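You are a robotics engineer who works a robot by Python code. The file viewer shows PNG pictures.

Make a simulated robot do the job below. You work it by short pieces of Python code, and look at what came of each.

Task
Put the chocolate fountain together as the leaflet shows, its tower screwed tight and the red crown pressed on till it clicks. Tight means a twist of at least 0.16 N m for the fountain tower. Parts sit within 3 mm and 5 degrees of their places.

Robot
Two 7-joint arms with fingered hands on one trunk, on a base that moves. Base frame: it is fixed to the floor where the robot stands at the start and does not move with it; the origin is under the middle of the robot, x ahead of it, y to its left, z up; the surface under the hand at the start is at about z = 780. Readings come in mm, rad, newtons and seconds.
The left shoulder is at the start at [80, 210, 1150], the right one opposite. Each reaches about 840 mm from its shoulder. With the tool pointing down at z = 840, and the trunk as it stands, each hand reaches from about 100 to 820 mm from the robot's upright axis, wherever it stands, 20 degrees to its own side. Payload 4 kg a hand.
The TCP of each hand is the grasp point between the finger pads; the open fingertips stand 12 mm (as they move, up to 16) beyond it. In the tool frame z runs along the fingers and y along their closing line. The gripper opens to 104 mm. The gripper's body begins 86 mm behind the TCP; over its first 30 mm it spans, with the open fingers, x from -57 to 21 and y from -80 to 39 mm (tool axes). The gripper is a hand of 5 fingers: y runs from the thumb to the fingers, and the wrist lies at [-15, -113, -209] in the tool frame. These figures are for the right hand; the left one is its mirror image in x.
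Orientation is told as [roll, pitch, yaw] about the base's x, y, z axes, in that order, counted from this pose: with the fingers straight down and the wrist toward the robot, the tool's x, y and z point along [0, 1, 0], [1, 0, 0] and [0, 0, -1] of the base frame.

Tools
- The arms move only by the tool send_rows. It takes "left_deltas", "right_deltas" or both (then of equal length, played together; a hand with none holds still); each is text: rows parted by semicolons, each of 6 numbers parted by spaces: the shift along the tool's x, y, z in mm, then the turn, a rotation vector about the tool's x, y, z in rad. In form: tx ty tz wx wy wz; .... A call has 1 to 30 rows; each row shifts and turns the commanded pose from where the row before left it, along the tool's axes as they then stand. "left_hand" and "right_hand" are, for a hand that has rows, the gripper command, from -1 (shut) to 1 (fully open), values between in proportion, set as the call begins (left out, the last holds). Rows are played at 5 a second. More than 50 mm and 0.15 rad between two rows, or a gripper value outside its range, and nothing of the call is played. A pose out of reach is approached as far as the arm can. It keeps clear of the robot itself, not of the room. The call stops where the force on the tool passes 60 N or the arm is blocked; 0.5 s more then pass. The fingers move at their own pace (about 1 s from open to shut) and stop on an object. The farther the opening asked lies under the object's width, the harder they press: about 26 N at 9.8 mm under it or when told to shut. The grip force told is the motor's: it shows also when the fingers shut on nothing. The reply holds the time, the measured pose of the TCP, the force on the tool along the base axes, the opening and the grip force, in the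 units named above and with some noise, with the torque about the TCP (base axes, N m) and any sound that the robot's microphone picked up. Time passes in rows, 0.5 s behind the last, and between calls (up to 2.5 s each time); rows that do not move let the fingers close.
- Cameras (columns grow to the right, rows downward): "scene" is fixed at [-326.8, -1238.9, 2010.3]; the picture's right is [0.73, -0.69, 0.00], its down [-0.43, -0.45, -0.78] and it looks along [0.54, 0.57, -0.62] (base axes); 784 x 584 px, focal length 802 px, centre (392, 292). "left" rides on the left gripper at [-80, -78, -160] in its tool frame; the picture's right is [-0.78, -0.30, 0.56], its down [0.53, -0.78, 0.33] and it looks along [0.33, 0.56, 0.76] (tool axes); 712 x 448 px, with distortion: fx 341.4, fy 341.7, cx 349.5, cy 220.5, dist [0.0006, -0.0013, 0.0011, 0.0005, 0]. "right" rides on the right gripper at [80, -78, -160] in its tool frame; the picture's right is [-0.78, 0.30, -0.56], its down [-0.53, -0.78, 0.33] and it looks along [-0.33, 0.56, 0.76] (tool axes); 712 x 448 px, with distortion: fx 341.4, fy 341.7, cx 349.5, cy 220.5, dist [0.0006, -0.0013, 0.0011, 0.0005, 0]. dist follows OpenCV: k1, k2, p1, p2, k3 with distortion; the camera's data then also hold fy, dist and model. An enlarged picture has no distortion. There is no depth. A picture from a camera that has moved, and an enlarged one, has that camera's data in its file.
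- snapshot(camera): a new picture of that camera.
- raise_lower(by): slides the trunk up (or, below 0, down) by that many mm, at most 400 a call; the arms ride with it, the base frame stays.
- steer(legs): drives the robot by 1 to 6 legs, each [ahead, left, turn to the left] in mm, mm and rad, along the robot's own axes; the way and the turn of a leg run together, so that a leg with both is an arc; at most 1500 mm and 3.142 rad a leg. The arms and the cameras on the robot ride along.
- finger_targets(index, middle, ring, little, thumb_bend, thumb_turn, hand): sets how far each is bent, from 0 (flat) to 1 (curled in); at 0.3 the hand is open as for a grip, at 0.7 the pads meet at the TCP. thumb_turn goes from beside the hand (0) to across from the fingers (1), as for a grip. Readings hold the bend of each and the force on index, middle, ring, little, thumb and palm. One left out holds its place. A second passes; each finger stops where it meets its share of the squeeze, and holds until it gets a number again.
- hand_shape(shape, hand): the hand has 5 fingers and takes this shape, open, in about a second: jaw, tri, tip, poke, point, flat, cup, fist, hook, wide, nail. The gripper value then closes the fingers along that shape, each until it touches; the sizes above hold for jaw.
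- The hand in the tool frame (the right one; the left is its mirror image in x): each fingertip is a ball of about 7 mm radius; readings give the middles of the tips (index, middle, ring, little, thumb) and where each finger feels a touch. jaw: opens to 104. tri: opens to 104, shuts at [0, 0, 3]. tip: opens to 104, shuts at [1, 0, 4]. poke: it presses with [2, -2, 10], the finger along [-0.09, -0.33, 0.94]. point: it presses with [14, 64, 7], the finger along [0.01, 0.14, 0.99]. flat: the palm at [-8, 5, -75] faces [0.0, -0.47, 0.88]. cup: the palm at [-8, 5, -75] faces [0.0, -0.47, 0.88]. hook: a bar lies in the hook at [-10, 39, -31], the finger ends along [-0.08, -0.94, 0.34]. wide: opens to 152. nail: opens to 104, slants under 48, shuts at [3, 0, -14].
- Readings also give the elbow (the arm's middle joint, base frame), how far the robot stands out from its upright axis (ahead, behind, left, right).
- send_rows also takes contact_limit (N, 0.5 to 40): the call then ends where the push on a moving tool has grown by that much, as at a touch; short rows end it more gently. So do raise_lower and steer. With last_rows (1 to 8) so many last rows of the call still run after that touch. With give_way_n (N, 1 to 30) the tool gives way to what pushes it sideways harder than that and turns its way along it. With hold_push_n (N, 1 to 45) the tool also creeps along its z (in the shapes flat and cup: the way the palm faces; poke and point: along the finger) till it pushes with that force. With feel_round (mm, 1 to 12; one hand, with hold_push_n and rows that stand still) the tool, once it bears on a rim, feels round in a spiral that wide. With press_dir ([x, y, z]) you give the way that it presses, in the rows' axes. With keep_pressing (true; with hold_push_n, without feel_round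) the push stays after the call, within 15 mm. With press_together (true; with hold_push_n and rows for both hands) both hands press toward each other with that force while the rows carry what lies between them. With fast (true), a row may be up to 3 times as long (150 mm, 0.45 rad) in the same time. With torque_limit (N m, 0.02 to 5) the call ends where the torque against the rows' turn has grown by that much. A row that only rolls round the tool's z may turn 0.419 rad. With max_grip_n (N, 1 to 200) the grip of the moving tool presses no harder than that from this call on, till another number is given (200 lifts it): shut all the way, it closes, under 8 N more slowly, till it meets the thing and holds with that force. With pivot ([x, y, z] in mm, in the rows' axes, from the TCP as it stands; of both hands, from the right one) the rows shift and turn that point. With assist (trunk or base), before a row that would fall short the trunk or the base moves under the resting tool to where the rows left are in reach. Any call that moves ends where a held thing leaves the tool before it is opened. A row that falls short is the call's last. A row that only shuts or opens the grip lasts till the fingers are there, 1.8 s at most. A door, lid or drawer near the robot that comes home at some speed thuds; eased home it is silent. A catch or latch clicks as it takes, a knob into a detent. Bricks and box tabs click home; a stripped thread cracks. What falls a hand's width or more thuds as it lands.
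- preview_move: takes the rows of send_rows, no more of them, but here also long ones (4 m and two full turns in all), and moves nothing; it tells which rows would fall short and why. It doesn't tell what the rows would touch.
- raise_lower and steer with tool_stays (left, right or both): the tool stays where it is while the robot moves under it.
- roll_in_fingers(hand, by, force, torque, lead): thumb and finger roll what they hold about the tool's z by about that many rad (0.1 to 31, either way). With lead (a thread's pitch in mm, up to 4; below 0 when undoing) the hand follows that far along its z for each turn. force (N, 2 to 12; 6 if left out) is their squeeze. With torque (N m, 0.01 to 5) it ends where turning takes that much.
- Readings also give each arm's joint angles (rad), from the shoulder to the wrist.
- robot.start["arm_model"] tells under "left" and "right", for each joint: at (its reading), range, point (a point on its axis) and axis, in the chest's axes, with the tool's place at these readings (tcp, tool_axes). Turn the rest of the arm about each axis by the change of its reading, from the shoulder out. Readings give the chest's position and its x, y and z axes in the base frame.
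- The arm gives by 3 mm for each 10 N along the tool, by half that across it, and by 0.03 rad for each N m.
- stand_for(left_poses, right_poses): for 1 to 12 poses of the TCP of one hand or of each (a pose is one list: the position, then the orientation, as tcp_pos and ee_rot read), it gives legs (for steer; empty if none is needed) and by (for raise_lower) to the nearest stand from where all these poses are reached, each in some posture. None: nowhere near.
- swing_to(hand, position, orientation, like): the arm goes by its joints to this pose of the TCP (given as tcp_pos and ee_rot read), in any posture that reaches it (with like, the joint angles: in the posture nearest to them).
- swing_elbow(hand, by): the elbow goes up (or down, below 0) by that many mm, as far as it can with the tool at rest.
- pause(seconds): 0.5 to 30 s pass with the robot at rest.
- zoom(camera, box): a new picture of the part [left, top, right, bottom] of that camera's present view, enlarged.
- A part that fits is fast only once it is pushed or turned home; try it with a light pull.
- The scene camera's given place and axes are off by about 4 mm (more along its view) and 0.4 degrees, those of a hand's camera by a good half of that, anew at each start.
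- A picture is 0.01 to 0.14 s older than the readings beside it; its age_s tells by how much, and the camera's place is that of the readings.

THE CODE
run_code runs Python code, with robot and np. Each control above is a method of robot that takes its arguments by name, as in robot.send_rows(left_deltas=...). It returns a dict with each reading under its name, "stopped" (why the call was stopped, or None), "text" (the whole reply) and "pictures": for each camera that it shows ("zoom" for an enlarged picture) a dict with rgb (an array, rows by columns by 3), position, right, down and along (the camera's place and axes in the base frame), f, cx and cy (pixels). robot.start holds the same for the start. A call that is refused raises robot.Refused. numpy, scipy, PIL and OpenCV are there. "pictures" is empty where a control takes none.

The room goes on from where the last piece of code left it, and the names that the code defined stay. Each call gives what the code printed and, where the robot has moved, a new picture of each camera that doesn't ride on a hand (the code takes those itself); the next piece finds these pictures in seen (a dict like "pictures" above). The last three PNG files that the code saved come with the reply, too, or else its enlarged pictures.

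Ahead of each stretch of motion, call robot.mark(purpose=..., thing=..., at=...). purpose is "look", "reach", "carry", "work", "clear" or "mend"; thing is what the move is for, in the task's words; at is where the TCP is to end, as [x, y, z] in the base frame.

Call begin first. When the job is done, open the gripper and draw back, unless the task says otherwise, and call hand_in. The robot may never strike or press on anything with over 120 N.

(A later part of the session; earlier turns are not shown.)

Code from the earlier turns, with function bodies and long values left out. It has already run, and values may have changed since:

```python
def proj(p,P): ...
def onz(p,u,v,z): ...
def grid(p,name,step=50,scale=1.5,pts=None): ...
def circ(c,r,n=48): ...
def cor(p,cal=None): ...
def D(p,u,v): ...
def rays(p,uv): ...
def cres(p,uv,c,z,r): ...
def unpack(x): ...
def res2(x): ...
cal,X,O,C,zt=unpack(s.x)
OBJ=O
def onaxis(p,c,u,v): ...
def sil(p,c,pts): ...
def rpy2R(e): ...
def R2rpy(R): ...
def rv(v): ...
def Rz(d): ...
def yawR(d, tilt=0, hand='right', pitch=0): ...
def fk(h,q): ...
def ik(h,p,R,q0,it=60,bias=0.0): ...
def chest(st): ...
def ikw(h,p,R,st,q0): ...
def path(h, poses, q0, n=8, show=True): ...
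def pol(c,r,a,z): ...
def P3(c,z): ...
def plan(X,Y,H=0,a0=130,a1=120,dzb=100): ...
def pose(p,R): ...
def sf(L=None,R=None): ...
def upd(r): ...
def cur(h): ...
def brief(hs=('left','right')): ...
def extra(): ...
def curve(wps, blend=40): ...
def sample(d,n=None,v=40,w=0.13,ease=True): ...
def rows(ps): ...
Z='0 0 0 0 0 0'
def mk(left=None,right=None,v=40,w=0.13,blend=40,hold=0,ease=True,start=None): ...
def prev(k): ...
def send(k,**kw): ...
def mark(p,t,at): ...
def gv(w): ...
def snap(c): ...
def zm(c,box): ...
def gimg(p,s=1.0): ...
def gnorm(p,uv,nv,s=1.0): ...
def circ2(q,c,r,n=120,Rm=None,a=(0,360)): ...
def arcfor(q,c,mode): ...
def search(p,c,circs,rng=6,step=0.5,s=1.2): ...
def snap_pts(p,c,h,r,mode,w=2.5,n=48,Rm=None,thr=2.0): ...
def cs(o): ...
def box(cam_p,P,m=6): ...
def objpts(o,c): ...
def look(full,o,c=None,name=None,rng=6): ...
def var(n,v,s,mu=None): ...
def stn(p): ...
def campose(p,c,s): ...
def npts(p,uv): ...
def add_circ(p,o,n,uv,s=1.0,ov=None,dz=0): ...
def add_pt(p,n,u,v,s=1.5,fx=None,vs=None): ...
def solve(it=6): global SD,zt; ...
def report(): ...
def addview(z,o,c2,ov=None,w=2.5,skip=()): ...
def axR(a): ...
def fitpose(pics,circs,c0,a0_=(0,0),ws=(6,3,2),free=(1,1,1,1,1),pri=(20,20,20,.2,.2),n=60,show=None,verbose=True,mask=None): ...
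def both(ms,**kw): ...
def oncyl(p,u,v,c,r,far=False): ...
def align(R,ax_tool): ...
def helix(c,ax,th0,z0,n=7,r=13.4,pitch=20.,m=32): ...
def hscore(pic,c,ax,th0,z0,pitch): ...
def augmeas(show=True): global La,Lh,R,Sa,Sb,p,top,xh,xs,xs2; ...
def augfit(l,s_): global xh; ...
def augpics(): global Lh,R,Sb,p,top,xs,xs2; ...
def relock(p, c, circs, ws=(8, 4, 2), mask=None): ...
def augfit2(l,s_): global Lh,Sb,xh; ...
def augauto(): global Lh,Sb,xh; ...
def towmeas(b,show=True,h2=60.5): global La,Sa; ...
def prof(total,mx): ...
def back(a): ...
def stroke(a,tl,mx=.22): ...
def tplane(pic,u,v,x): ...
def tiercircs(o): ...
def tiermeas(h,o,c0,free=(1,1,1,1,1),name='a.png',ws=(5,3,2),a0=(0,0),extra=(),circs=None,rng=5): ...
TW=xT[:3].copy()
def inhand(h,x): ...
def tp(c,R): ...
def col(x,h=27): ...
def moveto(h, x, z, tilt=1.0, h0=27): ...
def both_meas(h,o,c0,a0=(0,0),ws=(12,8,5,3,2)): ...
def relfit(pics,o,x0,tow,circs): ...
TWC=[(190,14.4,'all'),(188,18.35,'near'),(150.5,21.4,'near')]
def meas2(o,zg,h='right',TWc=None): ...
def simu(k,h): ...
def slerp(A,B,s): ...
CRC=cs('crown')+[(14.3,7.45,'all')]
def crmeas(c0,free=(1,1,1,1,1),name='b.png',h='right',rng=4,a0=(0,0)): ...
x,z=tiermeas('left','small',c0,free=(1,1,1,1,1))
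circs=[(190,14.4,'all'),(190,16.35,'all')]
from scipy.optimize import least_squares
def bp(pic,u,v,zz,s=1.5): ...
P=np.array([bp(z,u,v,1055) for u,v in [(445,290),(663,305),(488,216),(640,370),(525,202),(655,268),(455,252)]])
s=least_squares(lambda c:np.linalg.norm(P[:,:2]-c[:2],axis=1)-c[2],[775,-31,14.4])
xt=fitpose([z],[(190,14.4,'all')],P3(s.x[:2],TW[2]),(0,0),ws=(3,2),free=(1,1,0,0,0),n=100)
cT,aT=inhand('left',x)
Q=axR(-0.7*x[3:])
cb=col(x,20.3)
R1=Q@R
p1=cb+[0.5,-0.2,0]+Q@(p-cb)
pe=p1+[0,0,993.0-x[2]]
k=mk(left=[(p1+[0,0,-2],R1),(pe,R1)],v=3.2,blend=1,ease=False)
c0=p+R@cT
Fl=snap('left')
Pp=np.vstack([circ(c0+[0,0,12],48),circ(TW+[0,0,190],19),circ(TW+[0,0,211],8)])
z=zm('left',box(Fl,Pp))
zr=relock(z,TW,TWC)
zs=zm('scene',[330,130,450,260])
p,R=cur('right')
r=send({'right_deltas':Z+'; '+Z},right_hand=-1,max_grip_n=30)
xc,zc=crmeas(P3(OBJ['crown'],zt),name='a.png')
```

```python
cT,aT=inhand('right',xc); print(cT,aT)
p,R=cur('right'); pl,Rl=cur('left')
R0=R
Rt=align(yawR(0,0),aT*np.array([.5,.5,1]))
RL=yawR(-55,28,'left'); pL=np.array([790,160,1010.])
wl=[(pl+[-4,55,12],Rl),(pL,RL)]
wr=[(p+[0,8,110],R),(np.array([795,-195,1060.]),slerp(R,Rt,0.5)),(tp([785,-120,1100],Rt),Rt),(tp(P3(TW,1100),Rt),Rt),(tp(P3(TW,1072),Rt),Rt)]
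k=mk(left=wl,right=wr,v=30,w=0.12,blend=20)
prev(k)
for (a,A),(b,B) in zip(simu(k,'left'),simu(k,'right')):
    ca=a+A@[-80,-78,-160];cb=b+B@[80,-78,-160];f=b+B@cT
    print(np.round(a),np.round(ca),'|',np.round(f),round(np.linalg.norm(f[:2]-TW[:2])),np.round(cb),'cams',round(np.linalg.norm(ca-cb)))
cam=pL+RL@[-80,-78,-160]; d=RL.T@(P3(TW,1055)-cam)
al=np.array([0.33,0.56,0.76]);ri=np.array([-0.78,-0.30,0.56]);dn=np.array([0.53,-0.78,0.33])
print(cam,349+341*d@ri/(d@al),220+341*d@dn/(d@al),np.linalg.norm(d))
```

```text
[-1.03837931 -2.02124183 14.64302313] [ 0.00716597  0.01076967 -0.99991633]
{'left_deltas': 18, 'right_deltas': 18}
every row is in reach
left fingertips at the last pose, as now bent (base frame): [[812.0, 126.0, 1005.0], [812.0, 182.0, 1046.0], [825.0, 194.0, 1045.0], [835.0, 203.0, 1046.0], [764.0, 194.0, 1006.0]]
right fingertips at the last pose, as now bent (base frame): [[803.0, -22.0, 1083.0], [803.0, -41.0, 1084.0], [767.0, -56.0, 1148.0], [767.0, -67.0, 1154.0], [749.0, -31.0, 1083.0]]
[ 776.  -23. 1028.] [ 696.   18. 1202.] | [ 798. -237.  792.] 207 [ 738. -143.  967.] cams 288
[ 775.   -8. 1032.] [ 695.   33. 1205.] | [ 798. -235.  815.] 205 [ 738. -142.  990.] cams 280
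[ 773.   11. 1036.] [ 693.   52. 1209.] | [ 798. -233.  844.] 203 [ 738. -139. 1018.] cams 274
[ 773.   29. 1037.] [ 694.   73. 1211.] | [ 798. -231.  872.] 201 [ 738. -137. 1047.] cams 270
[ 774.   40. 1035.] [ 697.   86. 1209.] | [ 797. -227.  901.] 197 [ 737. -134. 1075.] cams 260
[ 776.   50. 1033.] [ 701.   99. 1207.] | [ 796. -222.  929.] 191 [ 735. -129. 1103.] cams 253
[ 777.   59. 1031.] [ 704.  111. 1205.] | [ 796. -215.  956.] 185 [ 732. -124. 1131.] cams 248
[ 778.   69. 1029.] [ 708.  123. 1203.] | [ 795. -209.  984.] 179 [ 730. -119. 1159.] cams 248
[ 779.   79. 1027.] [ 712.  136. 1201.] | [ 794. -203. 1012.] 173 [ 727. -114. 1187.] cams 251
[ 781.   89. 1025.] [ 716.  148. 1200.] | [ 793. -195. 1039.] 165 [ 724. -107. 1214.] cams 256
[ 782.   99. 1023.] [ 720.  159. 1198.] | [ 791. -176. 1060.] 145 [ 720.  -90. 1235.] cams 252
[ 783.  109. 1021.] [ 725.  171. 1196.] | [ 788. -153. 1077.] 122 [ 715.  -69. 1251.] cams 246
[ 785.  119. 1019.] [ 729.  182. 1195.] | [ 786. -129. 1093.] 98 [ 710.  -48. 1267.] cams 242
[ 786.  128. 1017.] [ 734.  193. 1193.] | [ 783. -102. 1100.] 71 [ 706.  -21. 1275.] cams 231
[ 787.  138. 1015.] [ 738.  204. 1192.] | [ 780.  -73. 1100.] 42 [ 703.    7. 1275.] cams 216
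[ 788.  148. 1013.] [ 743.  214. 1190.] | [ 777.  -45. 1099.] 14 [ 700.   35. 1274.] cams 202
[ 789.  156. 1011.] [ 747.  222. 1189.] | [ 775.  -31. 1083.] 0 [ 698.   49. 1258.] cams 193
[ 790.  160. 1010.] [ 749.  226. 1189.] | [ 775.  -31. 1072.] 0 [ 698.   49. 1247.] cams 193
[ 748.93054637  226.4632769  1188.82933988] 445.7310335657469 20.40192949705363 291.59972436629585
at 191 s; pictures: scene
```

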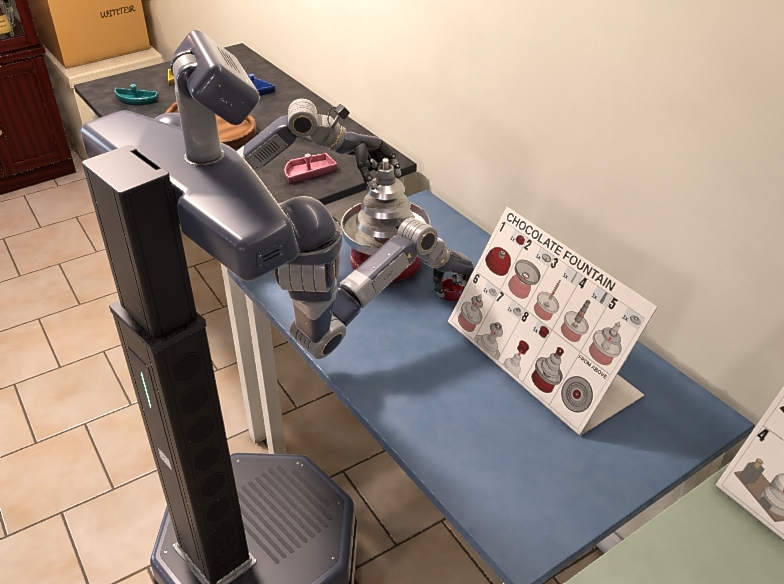

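```python
RL=yawR(-55,41,'left'); pL=np.array([790,150,1035.])
cam=pL+RL@[-80,-78,-160]; d=RL.T@(P3(TW,1065)-cam)
print(cam,349+341*d@ri/(d@al),220+341*d@dn/(d@al),np.linalg.norm(d))
wl=[(pl+[-4,55,12],Rl),(pL,RL)]
wr=[(p+[0,8,110],R),(np.array([795,-195,1060.]),slerp(R,Rt,0.5)),(tp([785,-120,1102],Rt),Rt),(tp(P3(TW,1102),Rt),Rt),(tp(P3(TW,1083),Rt),Rt)]
k=mk(left=wl,right=wr,v=30,w=0.12,blend=15)
prev(k)
for (a,A),(b,B) in list(zip(simu(k,'left'),simu(k,'right')))[-6:]:
    f=b+B@cT; print(np.round(a),np.round(f))
```

```text
[ 781.78922149  239.47116892 1208.23825515] 442.6111786760446 78.78814910581758 306.38752210502633
{'left_deltas': 18, 'right_deltas': 18}
every row is in reach
left fingertips at the last pose, as now bent (base frame): [[811.0, 116.0, 1031.0], [818.0, 176.0, 1063.0], [830.0, 188.0, 1059.0], [840.0, 197.0, 1057.0], [764.0, 184.0, 1031.0]]
right fingertips at the last pose, as now bent (base frame): [[803.0, -22.0, 1094.0], [803.0, -41.0, 1095.0], [768.0, -56.0, 1159.0], [768.0, -67.0, 1165.0], [749.0, -31.0, 1094.0]]
[ 785.  111. 1036.] [ 786. -133. 1092.]
[ 786.  121. 1036.] [ 784. -108. 1102.]
[ 787.  130. 1036.] [ 780.  -80. 1102.]
[ 788.  139. 1035.] [ 777.  -51. 1102.]
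[ 790.  146. 1035.] [ 775.  -32. 1094.]
[ 790.  150. 1035.] [ 775.  -31. 1083.]
at 191 s; pictures: scene
```

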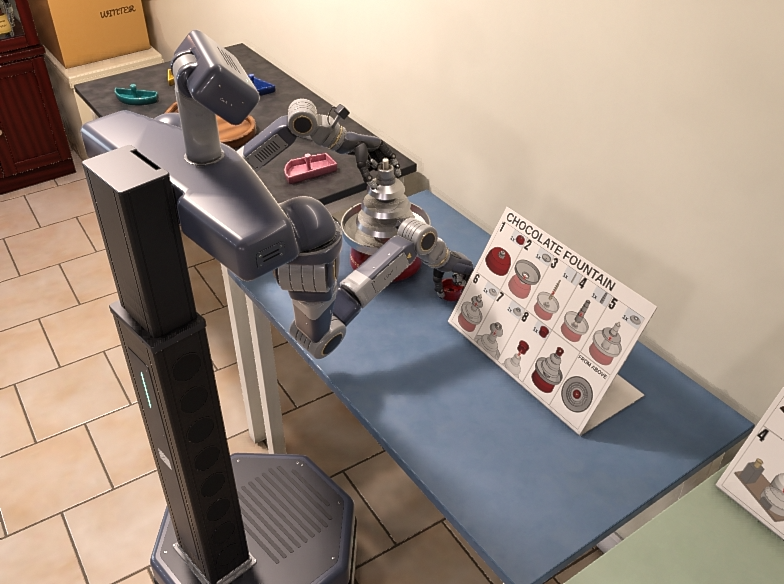

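```python
mark('carry','red crown',wr[-1][0])
r=send(k)
p,R=cur('right');c0=p+R@cT;print('foot by hand',c0)
Pp=np.vstack([circ(c0+[0,0,30],34),circ(P3(TW,995),48)])
Fl=snap('left');La=zm('left',box(Fl,Pp))
ov=[circ(TW+[0,0,h],r) for h,r,m in TWC[:2]]+[circ(P3(TW,1076),5)]+[circ(c0+[0,0,h],r) for h,r,m in CRC]+[circ(P3(TW,995.3+h),r) for h,r,m in tiercircs('small')]
grid(cor(La),'a.png',0,1.5,ov)
Fr=snap('right');Ra=zm('right',box(Fr,np.vstack([circ(c0+[0,0,30],34),circ(P3(TW,1030),30)])))
grid(cor(Ra),'b.png',0,1.5,ov)
zs=zm('scene',[340,125,440,225]);grid(cor(zs),'c.png',0,1.2,ov)
```

```text
t 195.2 stopped None | robot [244.2, -113.8, -0.006] chest [245.8, -112.1, 1172.0]
left p [789.8, 149.5, 1035.2] rpy [-41.    0.  -54.5] F [0.4, 0.0, -0.5] M [0.03, -0.03, 0.02] w 67.9 g 0.1 ff [0.1, 0.0, 0.1, 0.1, 0.0, 0.1]
   q [0.609, 1.393, -0.764, 0.55, 1.73, -1.96, -0.62] elb [553.5, 274.8, 1101.0]
right p [778.5, -30.5, 1097.2] rpy [ 0.2 -0.6  0.1] F [-0.2, -0.5, 0.4] M [0.0, -0.01, -0.01] w 36.9 g 26.0 ff [12.9, 11.3, 0.0, 0.1, 24.6, 0.0]
   q [-0.935, 1.276, 0.401, 1.292, -0.808, -1.803, 0.204] elb [483.9, -93.0, 1066.3]
["left joints allow a turn about the tool's z of: [0.175, -2.269]", "right joints allow a turn about the tool's z of: [1.222, -2.269]"]
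foot by hand [ 776.62630812  -31.48167325 1082.53346077]
at 195 s; pictures: scene, a.png, b.png, c.png
```

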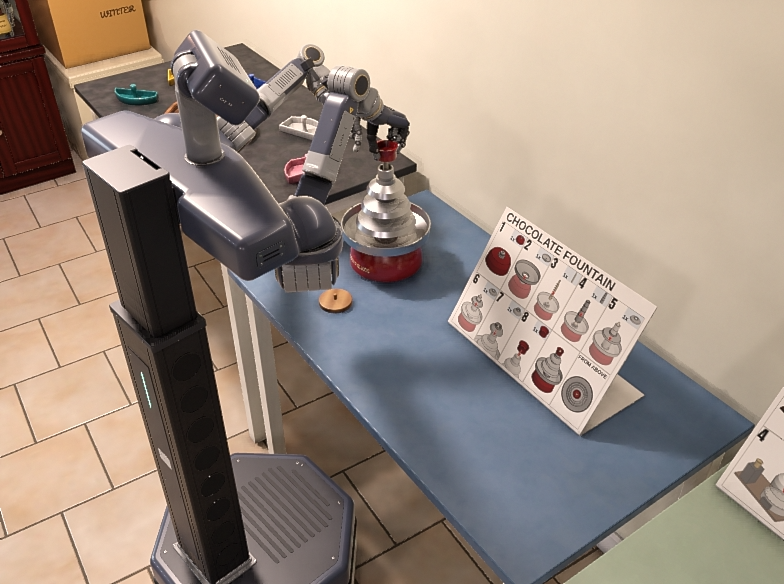

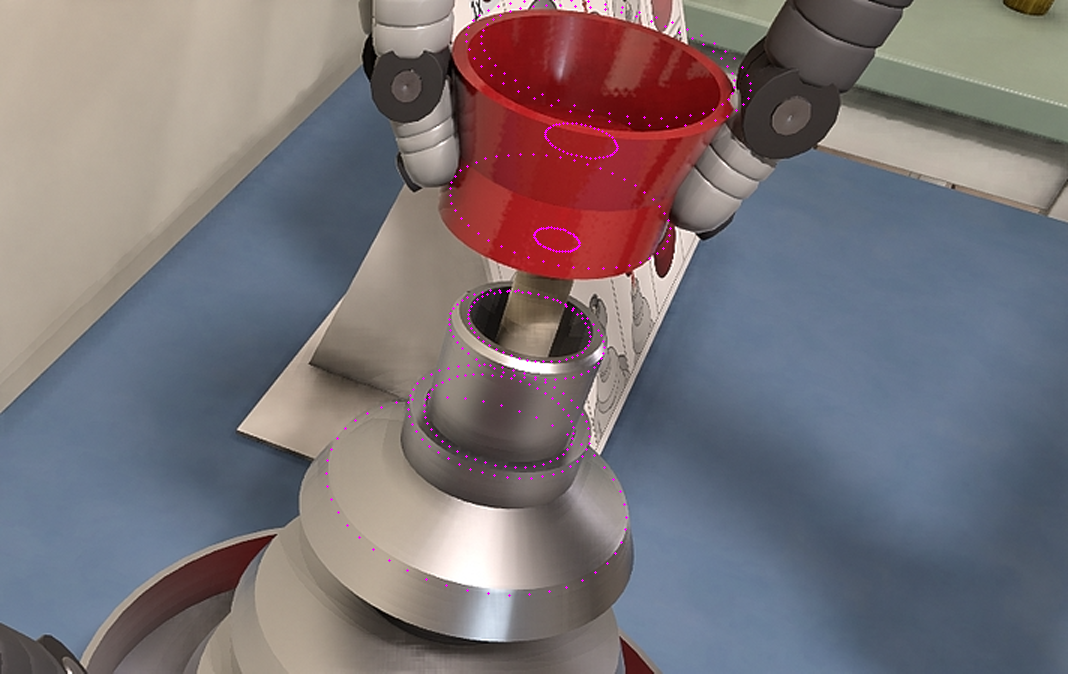

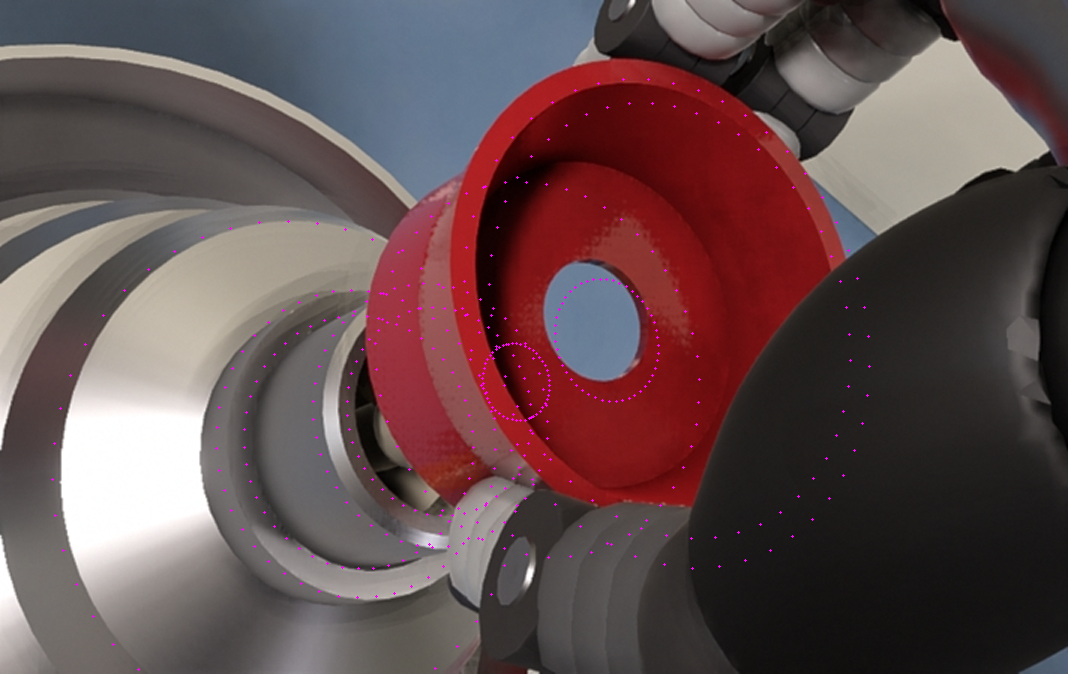

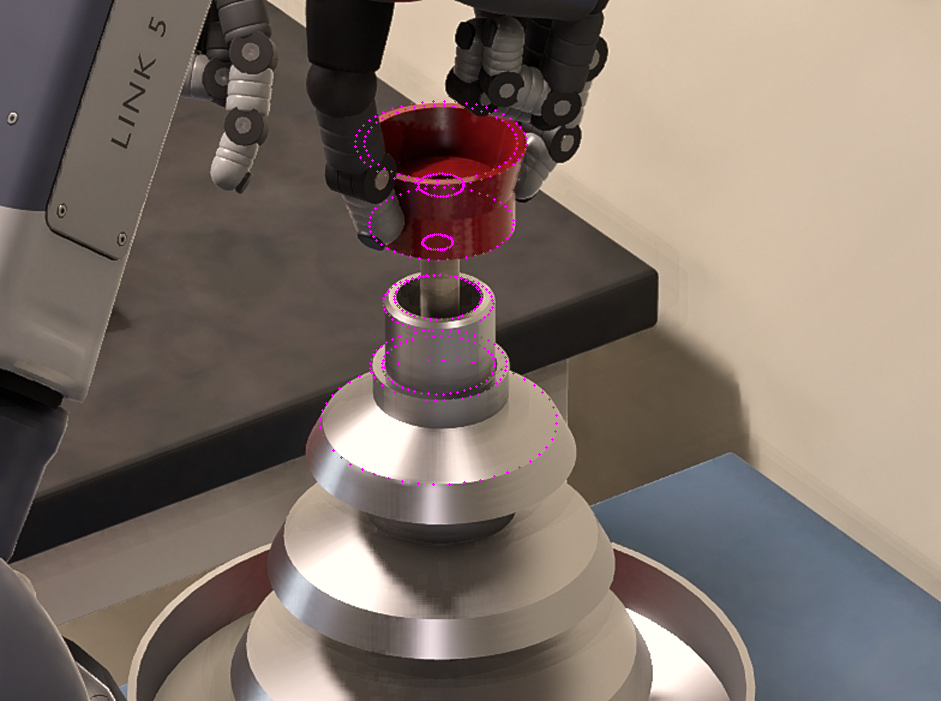

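```python
hs=995.3-TW[2]
TWS=[(190,14.4,'all'),(188,18.35,'near'),(hs+33.92,22.96,'near'),(hs+33.92,18.88,'near'),(hs+11.97,39.96,'near'),(hs,45.92,'near')]
def lock2(pic,circs=TWS,rng=3):
    c,sc=search(pic,TW.copy(),circs,rng,0.25)
    q=cor(pic); d=proj(q,np.array([c+[0,0,175]]))[0]-proj(q,np.array([TW+[0,0,175]]))[0]
    p=dict(pic); p['cx']+=d[0]; p['cy']+=d[1]
    p=relock(p,TW,circs,ws=(3,2)); print(pic['cam'],'shift',round(p['cx']-pic['cx'],1),round(p['cy']-pic['cy'],1)); return p
CR={'left':[(30,27.98,'all'),(30,24.95,'all'),(0,23.91,'near')],'right':CRC,'scene':[(30,27.98,'all'),(30,24.95,'all'),(0,23.91,'near')]}
pl_,pr_,ps_=lock2(La),lock2(Ra),lock2(zs)
xr=fitpose([pr_],CRC,search(pr_,c0,CRC,5,.25)[0],(0,0),ws=(8,5,3,2),n=100)
xl=fitpose([pl_],CR,xr[:3],xr[3:],ws=(12,8,5,3,2),n=100)
xj=fitpose([pl_,pr_,ps_],CR,xr[:3],xr[3:],ws=(10,6,3,2),n=100)
for q,nm in zip((pl_,pr_,ps_),('a.png','b.png','c.png')):
    grid(cor(q),nm,0,1.5 if nm!='c.png' else 1.2,[circ(TW+[0,0,h],r) for h,r,m in TWS]+[circ([0,0,h],r)@axR(xj[3:]).T+xj[:3] for h,r,m in CRC])
print('foot offset',xj[:2]-TW[:2],'hole offset',col(xj,13)[:2]-TW[:2])
```

```text
left shift 1.2 -3.6
right shift 5.6 0.4
scene shift 1.9 -0.6
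fit c [ 778.1  -28.8 1081.4] tilt deg [0.42 0.36] n 308 med 0.33
fit c [ 778.4  -26.6 1081.6] tilt deg [0.29 1.6 ] n 244 med 0.25
fit c [ 778.7  -29.2 1080.1] tilt deg [0.32 0.69] n 810 med 0.58
foot offset [3.66729716 2.09398079] hole offset [3.7403997 2.2511476]
at 195 s; pictures: a.png, b.png, c.png
```

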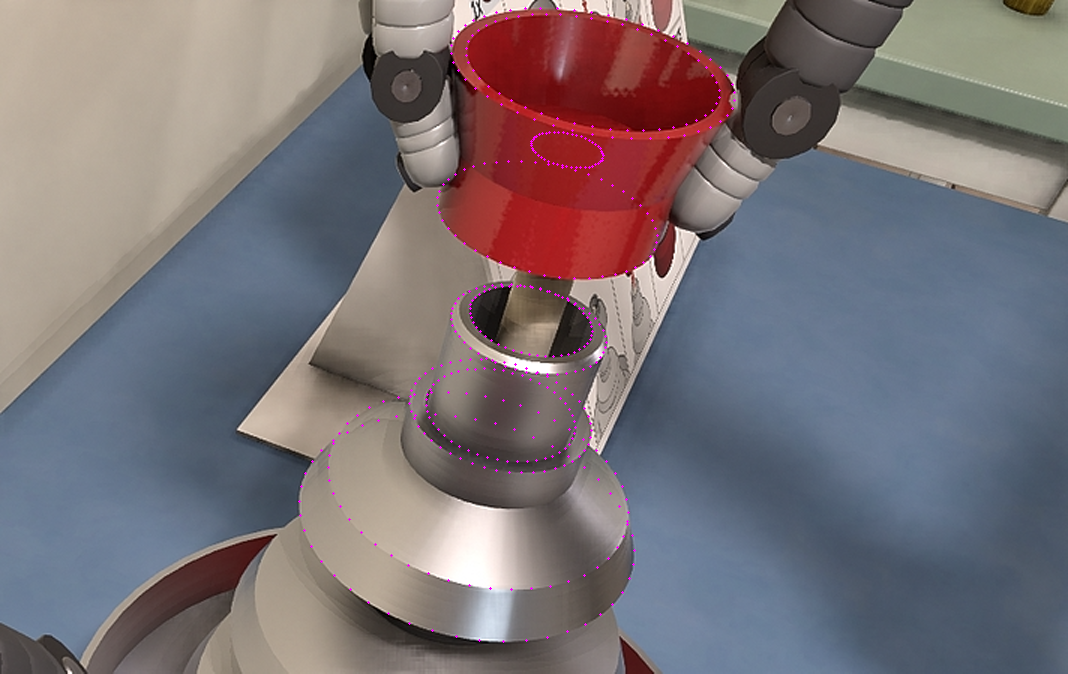

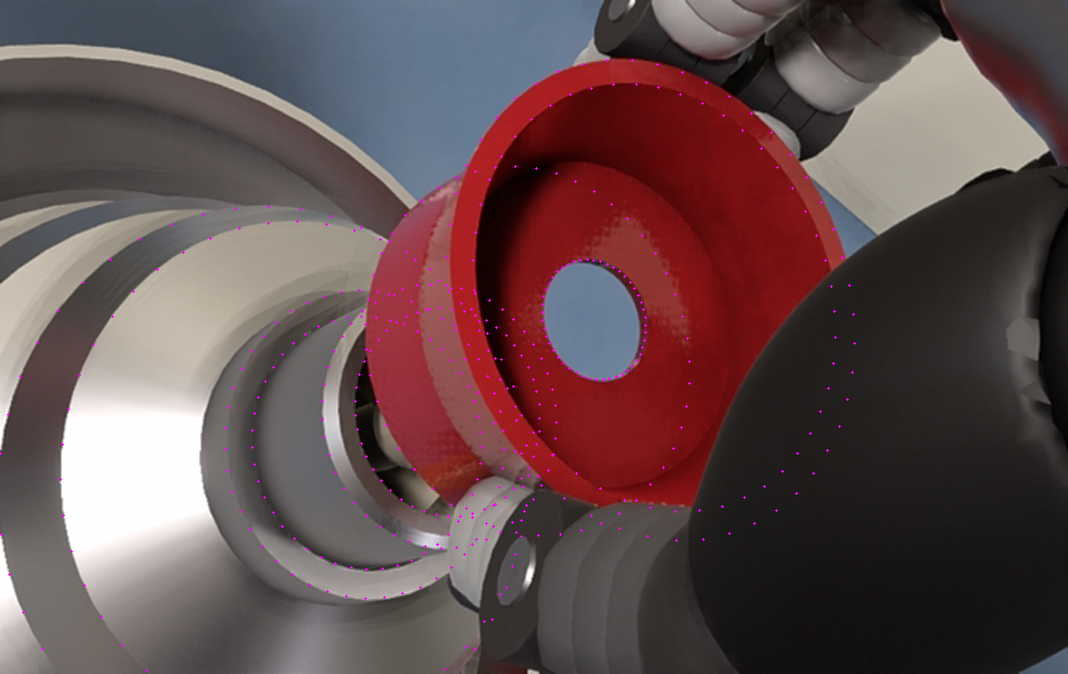

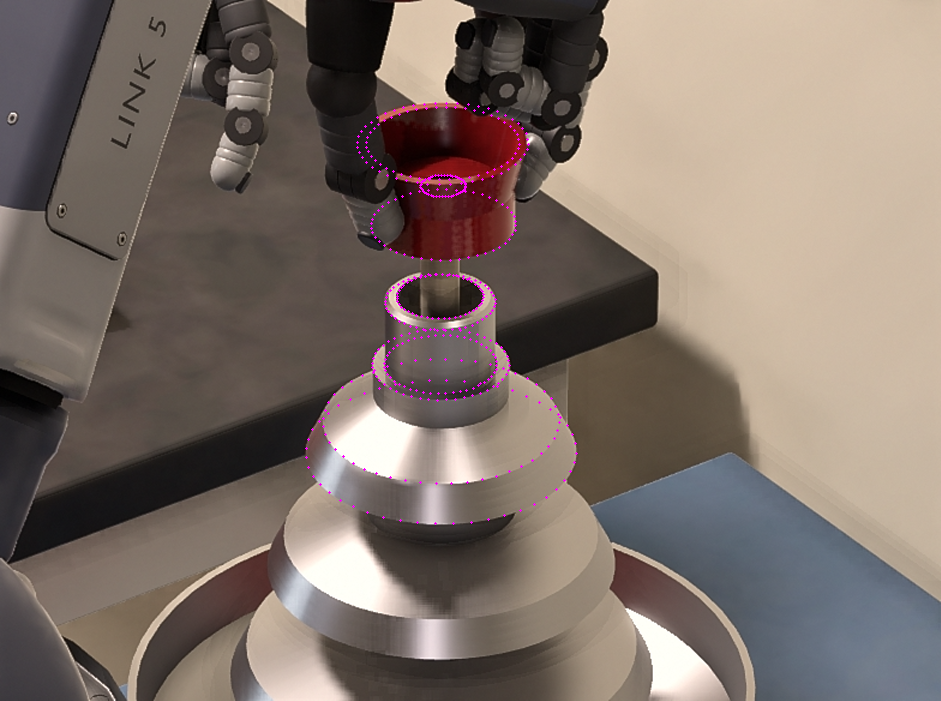

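```python
cT,aT=inhand('right',xj); print(cT,aT)
p,R=cur('right')
Q=axR(-0.7*xj[3:]); ch=col(xj,13); R1=Q@R
p1=P3(TW,1068.5+13)+Q@(p-ch)
mark('carry','red crown',p1)
k=mk(right=[(p1+[0,0,6],R1),(p1,R1)],v=3.5,blend=1,ease=False)
r=send(k,contact_limit=4)
def crown_meas(c0=None,a0=(0,0),show=True):
    p,R=cur('right')
    if c0 is None: c0=p+R@cT
    print('guess',np.round(c0,1))
    Pp=np.vstack([circ(c0+[0,0,30],34),circ(P3(TW,995),48)])
    La=zm('left',box(snap('left'),Pp))
    Ra=zm('right',box(snap('right'),np.vstack([circ(c0+[0,0,30],34),circ(P3(TW,1030),30)])))
    zs=zm('scene',[340,125,440,225])
    ps=[lock2(La),lock2(Ra),lock2(zs)]
    xr=fitpose([ps[1]],CRC,search(ps[1],c0,CRC,5,.25)[0],a0,ws=(8,5,3,2),n=100)
    xl=fitpose([ps[0],ps[2]],CR,xr[:3],xr[3:],ws=(12,8,5,3,2),n=100)
    xj=fitpose(ps,CR,xl[:3],xl[3:],ws=(8,5,3,2),n=100)
    for q,nm in zip(ps,('a.png','b.png','c.png')):
        grid(cor(q),nm,0,1.5 if nm!='c.png' else 1.2,[circ(TW+[0,0,h],r) for h,r,m in TWS]+[circ([0,0,h],r)@axR(xj[3:]).T+xj[:3] for h,r,m in CRC])
    for nm,x in (('right',xr),('left+scene',xl),('joint',xj)): print(nm,'foot offset',np.round(x[:2]-TW[:2],2),'z',round(x[2],1),'hole offset',np.round(col(x,13)[:2]-TW[:2],2))
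    return xj,ps
xj,ps=crown_meas()
```

```text
[ 1.23613507  0.07803308 17.13213857] [ 0.01608324  0.01563402 -0.99974842]
t 196.5 stopped None | robot [244.2, -113.8, -0.006] chest [245.7, -111.9, 1172.0]
right p [773.0, -32.5, 1085.4] rpy [ 0.7 -0.5  0.1] F [-0.1, -0.1, 0.4] M [-0.03, 0.01, 0.03] w 36.9 g 25.7 ff [14.8, 13.4, 0.1, 0.1, 25.7, 0.0]
   q [-0.946, 1.236, 0.41, 1.339, -0.798, -1.803, 0.202] elb [476.5, -90.0, 1057.2]
["right joints allow a turn about the tool's z of: [1.222, -2.443]"]
guess [ 773.2  -31.  1068.3]
left shift 1.1 -3.6
right shift 7.0 6.5
scene shift 1.9 -0.6
fit c [ 772.7  -30.8 1070.1] tilt deg [-0.01 -0.68] n 313 med 0.3
fit c [ 772.9  -30.2 1069.7] tilt deg [ 0.14 -0.39] n 523 med 0.29
fit c [ 773.   -31.1 1069.4] tilt deg [ 0.08 -0.35] n 772 med 0.6
right foot offset [-2.4   0.47] z 1070.1 hole offset [-2.4   0.32]
left+scene foot offset [-2.16  1.09] z 1069.7 hole offset [-2.13  1.  ]
joint foot offset [-2.06  0.2 ] z 1069.4 hole offset [-2.05  0.12]
at 196 s; pictures: scene, a.png, b.png, c.png
```

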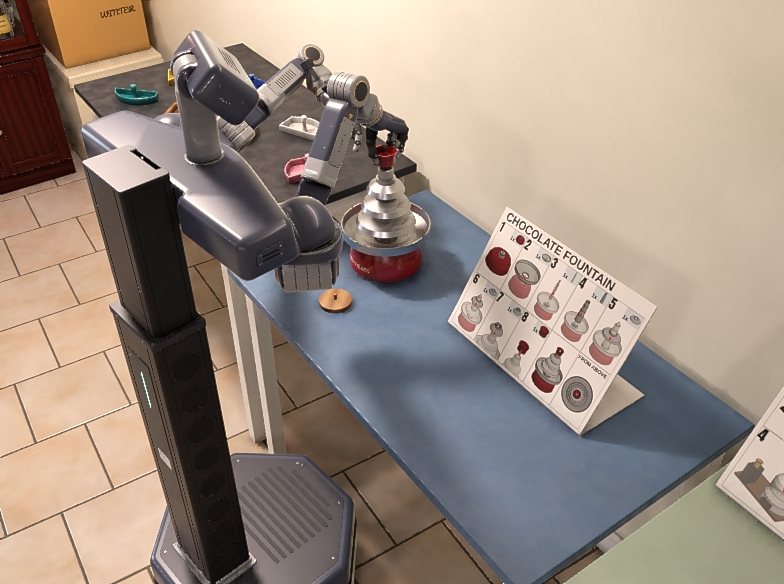

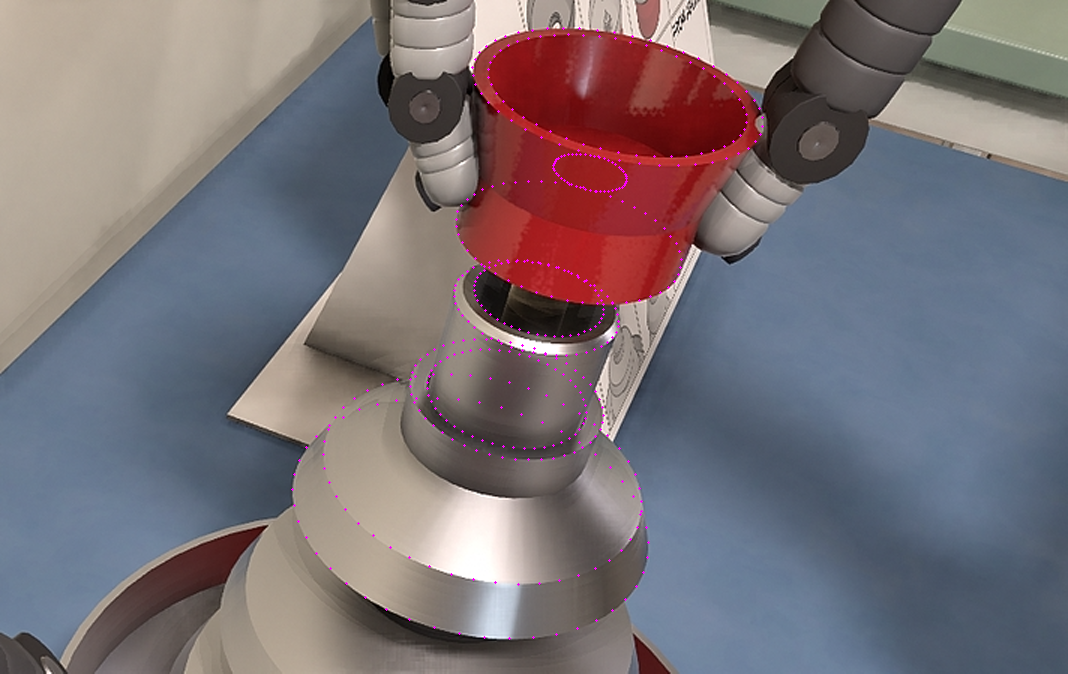

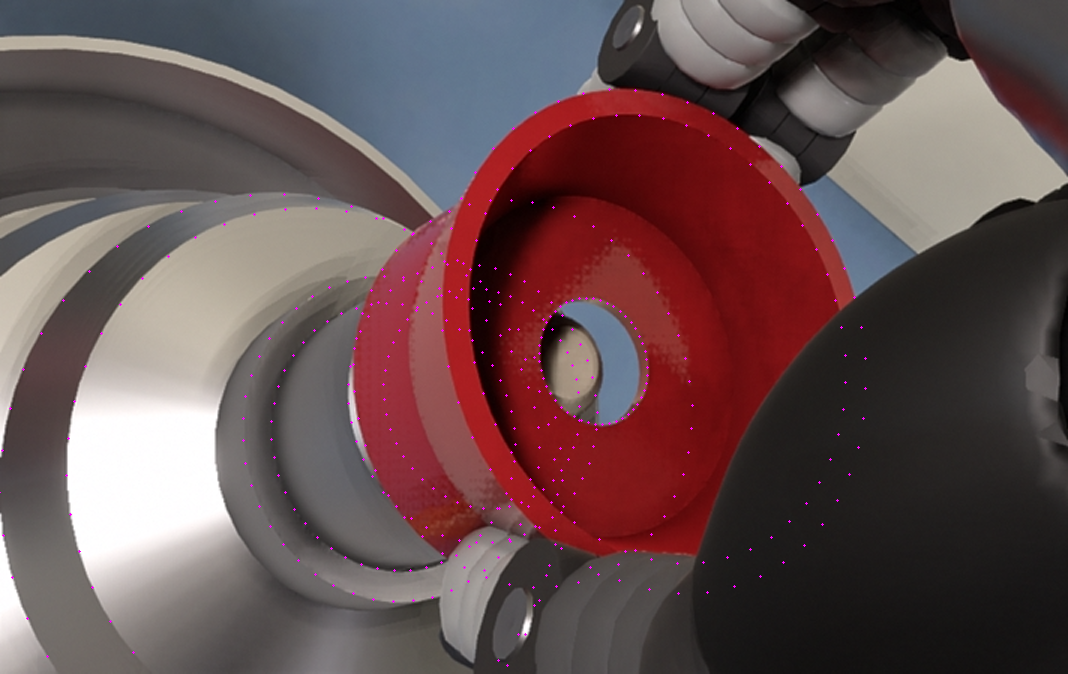

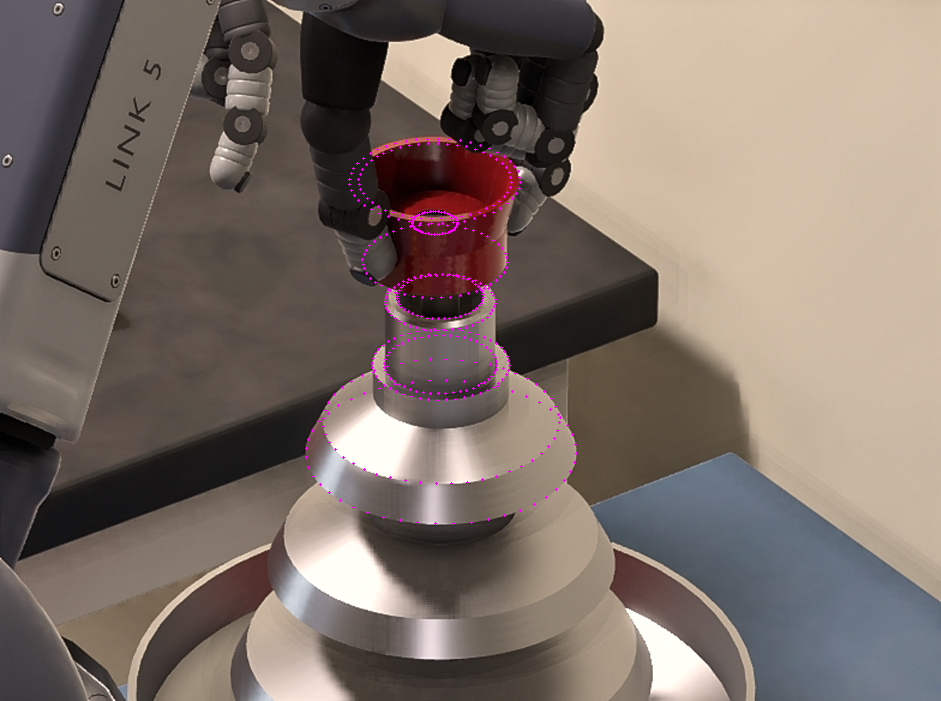

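```python
pr_=ps[1]
P=np.array([bp(pr_,u,v,1076) for u,v in [(597,365),(590,340),(572,326),(590,392),(574,404),(553,340)]])
s=least_squares(lambda c:np.linalg.norm(P[:,:2]-c[:2],axis=1)-c[2],[775,-31,5]);print(s.x,s.fun,'pin - axis',s.x[:2]-TW[:2])
zz=zm('right',box(snap('right'),circ(col(xj,12),13)))
grid(cor(zz),'a.png',0,1.5,[])
```

```text
[774.76590661 -31.9853142    4.28750885] [-0.44865725  0.1979904   0.62135749 -0.21201557  0.43000947 -0.58868454] pin - axis [-0.31478836 -0.6962356 ]
at 196 s; pictures: a.png
```

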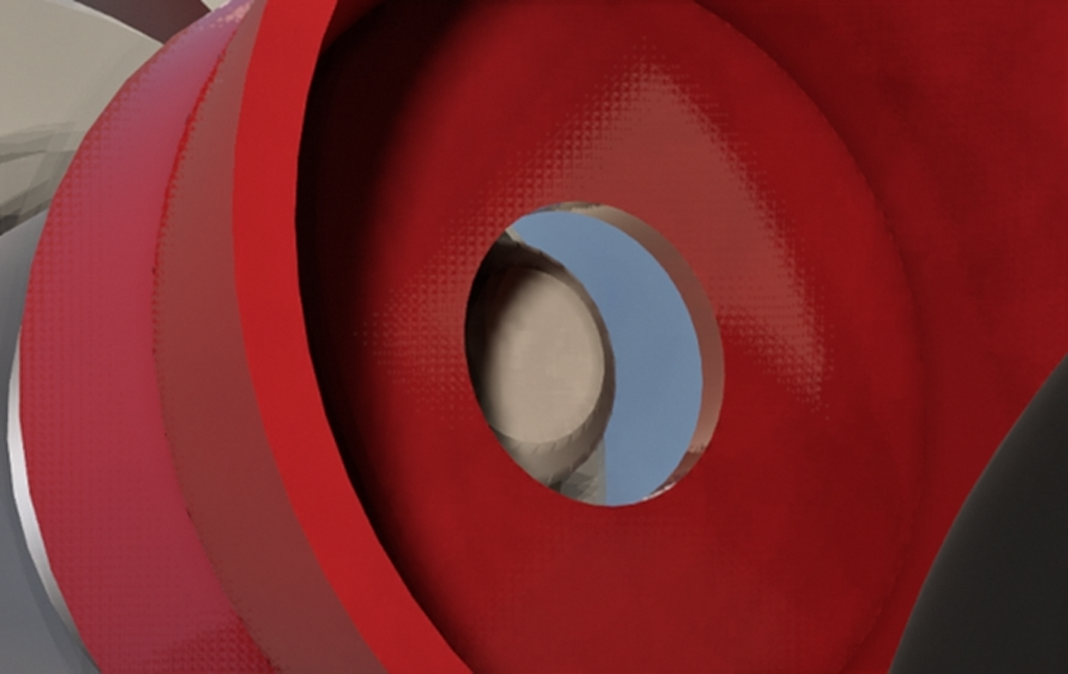

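```python
cT,aT=inhand('right',xj)
p,R=cur('right')
p1=p+[1.9,-0.6,-1.5]; pe=p+[1.9,-0.6,1057-xj[2]]
mark('carry','red crown',pe)
k=mk(right=[(p1,R),(pe,R)],v=2.5,blend=0.5,ease=False)
r=send(k,contact_limit=4)
xj,ps=crown_meas()
```

```text
t 198.1 stopped None | robot [244.2, -113.8, -0.006] chest [244.8, -109.4, 1172.4]
right p [774.5, -33.1, 1073.9] rpy [ 0.7 -0.5  0.1] F [0.0, -0.7, 0.3] M [-0.04, -0.01, -0.03] w 36.2 g 26.2 ff [14.0, 11.8, 0.0, 0.0, 25.0, 0.0]
   q [-0.958, 1.206, 0.436, 1.349, -0.803, -1.773, 0.202] elb [471.1, -95.7, 1049.1]
["right joints allow a turn about the tool's z of: [1.222, -2.443]"]
guess [ 774.5  -31.7 1057.9]
left shift 1.1 -4.1
right shift 5.7 6.2
scene shift 2.0 -0.5
fit c [ 774.5  -30.8 1057.8] tilt deg [ 0.24 -1.56] n 275 med 0.25
fit c [ 774.7  -30.3 1057.3] tilt deg [ 0.28 -1.22] n 541 med 0.29
fit c [ 774.8  -31.  1057.2] tilt deg [ 0.18 -0.82] n 782 med 0.58
right foot offset [-0.54  0.51] z 1057.8 hole offset [-0.48  0.16]
left+scene foot offset [-0.39  0.95] z 1057.3 hole offset [-0.33  0.67]
joint foot offset [-0.26  0.31] z 1057.2 hole offset [-0.22  0.12]
at 198 s; pictures: scene, a.png, b.png, c.png
```

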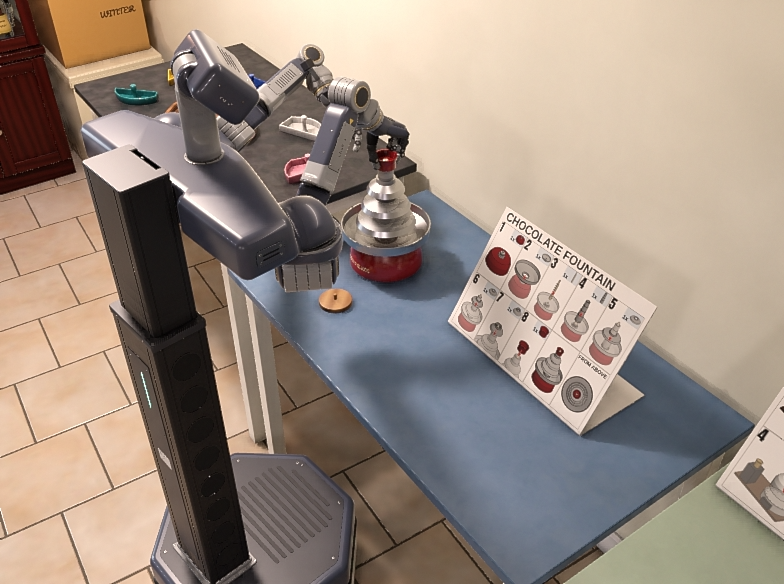

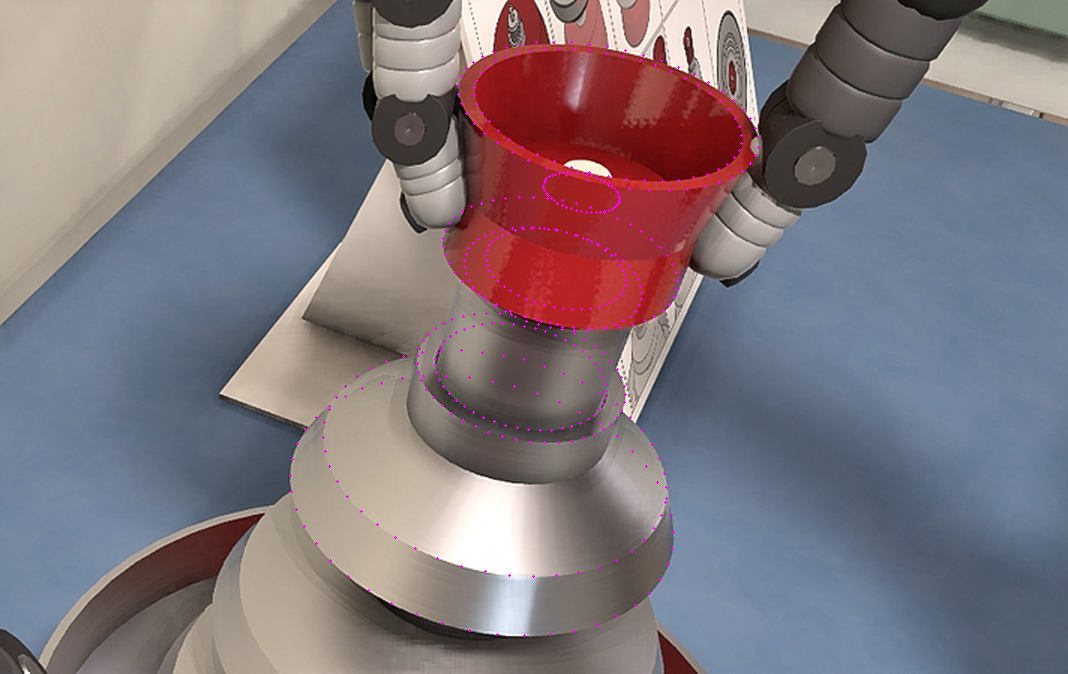

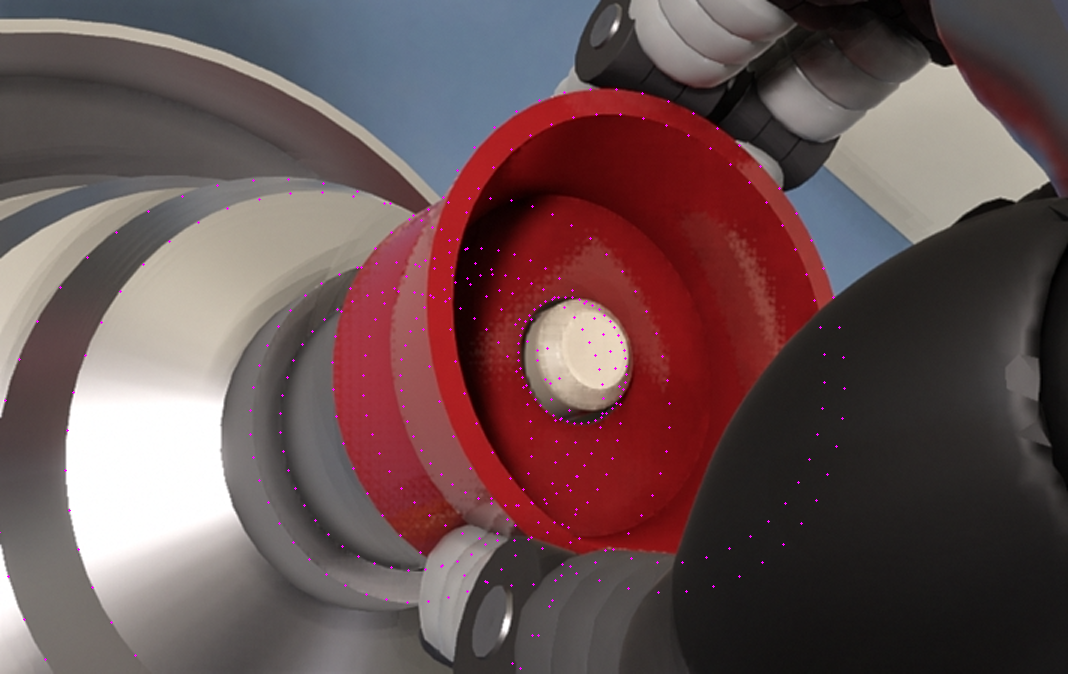

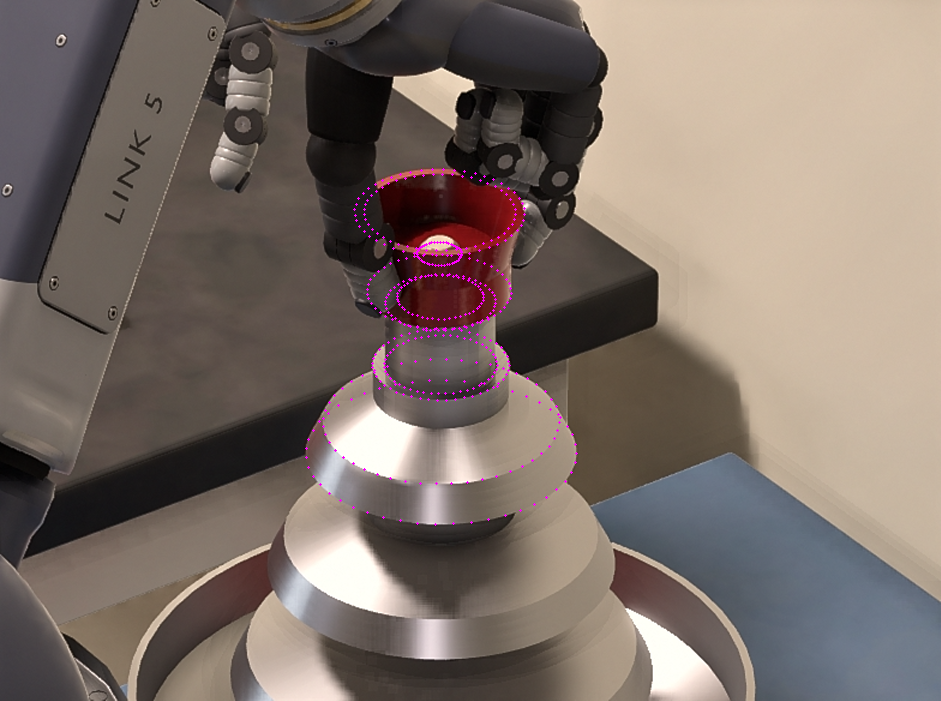

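```python
cT,aT=inhand('right',xj)
p,R=cur('right')
Q=axR(-0.7*xj[3:]); cb=col(xj,5); R1=Q@R; p1=cb+[0.3,-0.3,0]+Q@(p-cb)
pe=p1+[0,0,1040-xj[2]]
mark('work','red crown',pe+[0,0,3])
k=mk(right=[(p1+[0,0,-1.5],R1),(pe,R1)],v=1.6,blend=0.5,ease=False)
r=send(k,contact_limit=7)
print(r['text'][-400:])
xj,ps=crown_meas()
```

```text
t 201.0 stopped stopped in row 11 (right hand): the force on the tool changed by as much as was asked; the commanded pose now lies on the row's line, as far along as the tool got | robot [244.1, -113.8, -0.006] chest [244.5, -109.3, 1172.4]
right p [775.5, -33.9, 1062.5] rpy [ 0.2 -0.7  0. ] F [-0.6, 0.2, 2.1] M [-0.03, 0.01, 0.03] w 35.8 g 26.1 ff [13.9, 12.2, 0.0, 0.1, 25.6, 0.1]
   q [-0.962, 1.171, 0.436, 1.361, -0.794, -1.752, 0.209] elb [470.9, -94.9, 1040.8]
["right joints allow a turn about the tool's z of: [1.222, -1.571]", 'heard: snap', "stopped in row 11 (right hand): the force on the tool changed by as much as was asked; the commanded pose now lies on the row's line, as far along as the tool got"]
-548.0, 292.0]
robot x, y, heading: [244.1, -113.8, -0.006]
stands out: [643.0, 270.0, 495.0, 298.0]
chest position: [244.5, -109.3, 1172.4]
chest axes: [[1.0, -0.0039, -0.0028], [0.0039, 1.0, -0.0017], [0.0028, 0.0017, 1.0]]
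heard: snap
stopped in row 11 (right hand): the force on the tool changed by as much as was asked; the commanded pose now lies on the row's line, as far along as the tool got
guess [ 775.9  -31.9 1045.8]
left shift 1.6 -4.1
right shift 15.1 4.1
scene shift 2.0 -0.4
fit c [ 774.6  -31.  1045.9] tilt deg [ 0.28 -0.67] n 265 med 0.33
fit c [ 775.   -30.8 1045.3] tilt deg [-0.  -0.1] n 546 med 0.26
fit c [ 775.1  -31.2 1045.2] tilt deg [-0.06  0.12] n 762 med 0.48
right foot offset [-0.45  0.29] z 1045.9 hole offset [-0.39  0.14]
left+scene foot offset [-0.12  0.45] z 1045.3 hole offset [-0.12  0.43]
joint foot offset [-0.03  0.06] z 1045.2 hole offset [-0.04  0.09]
at 201 s; pictures: scene, a.png, b.png, c.png
```

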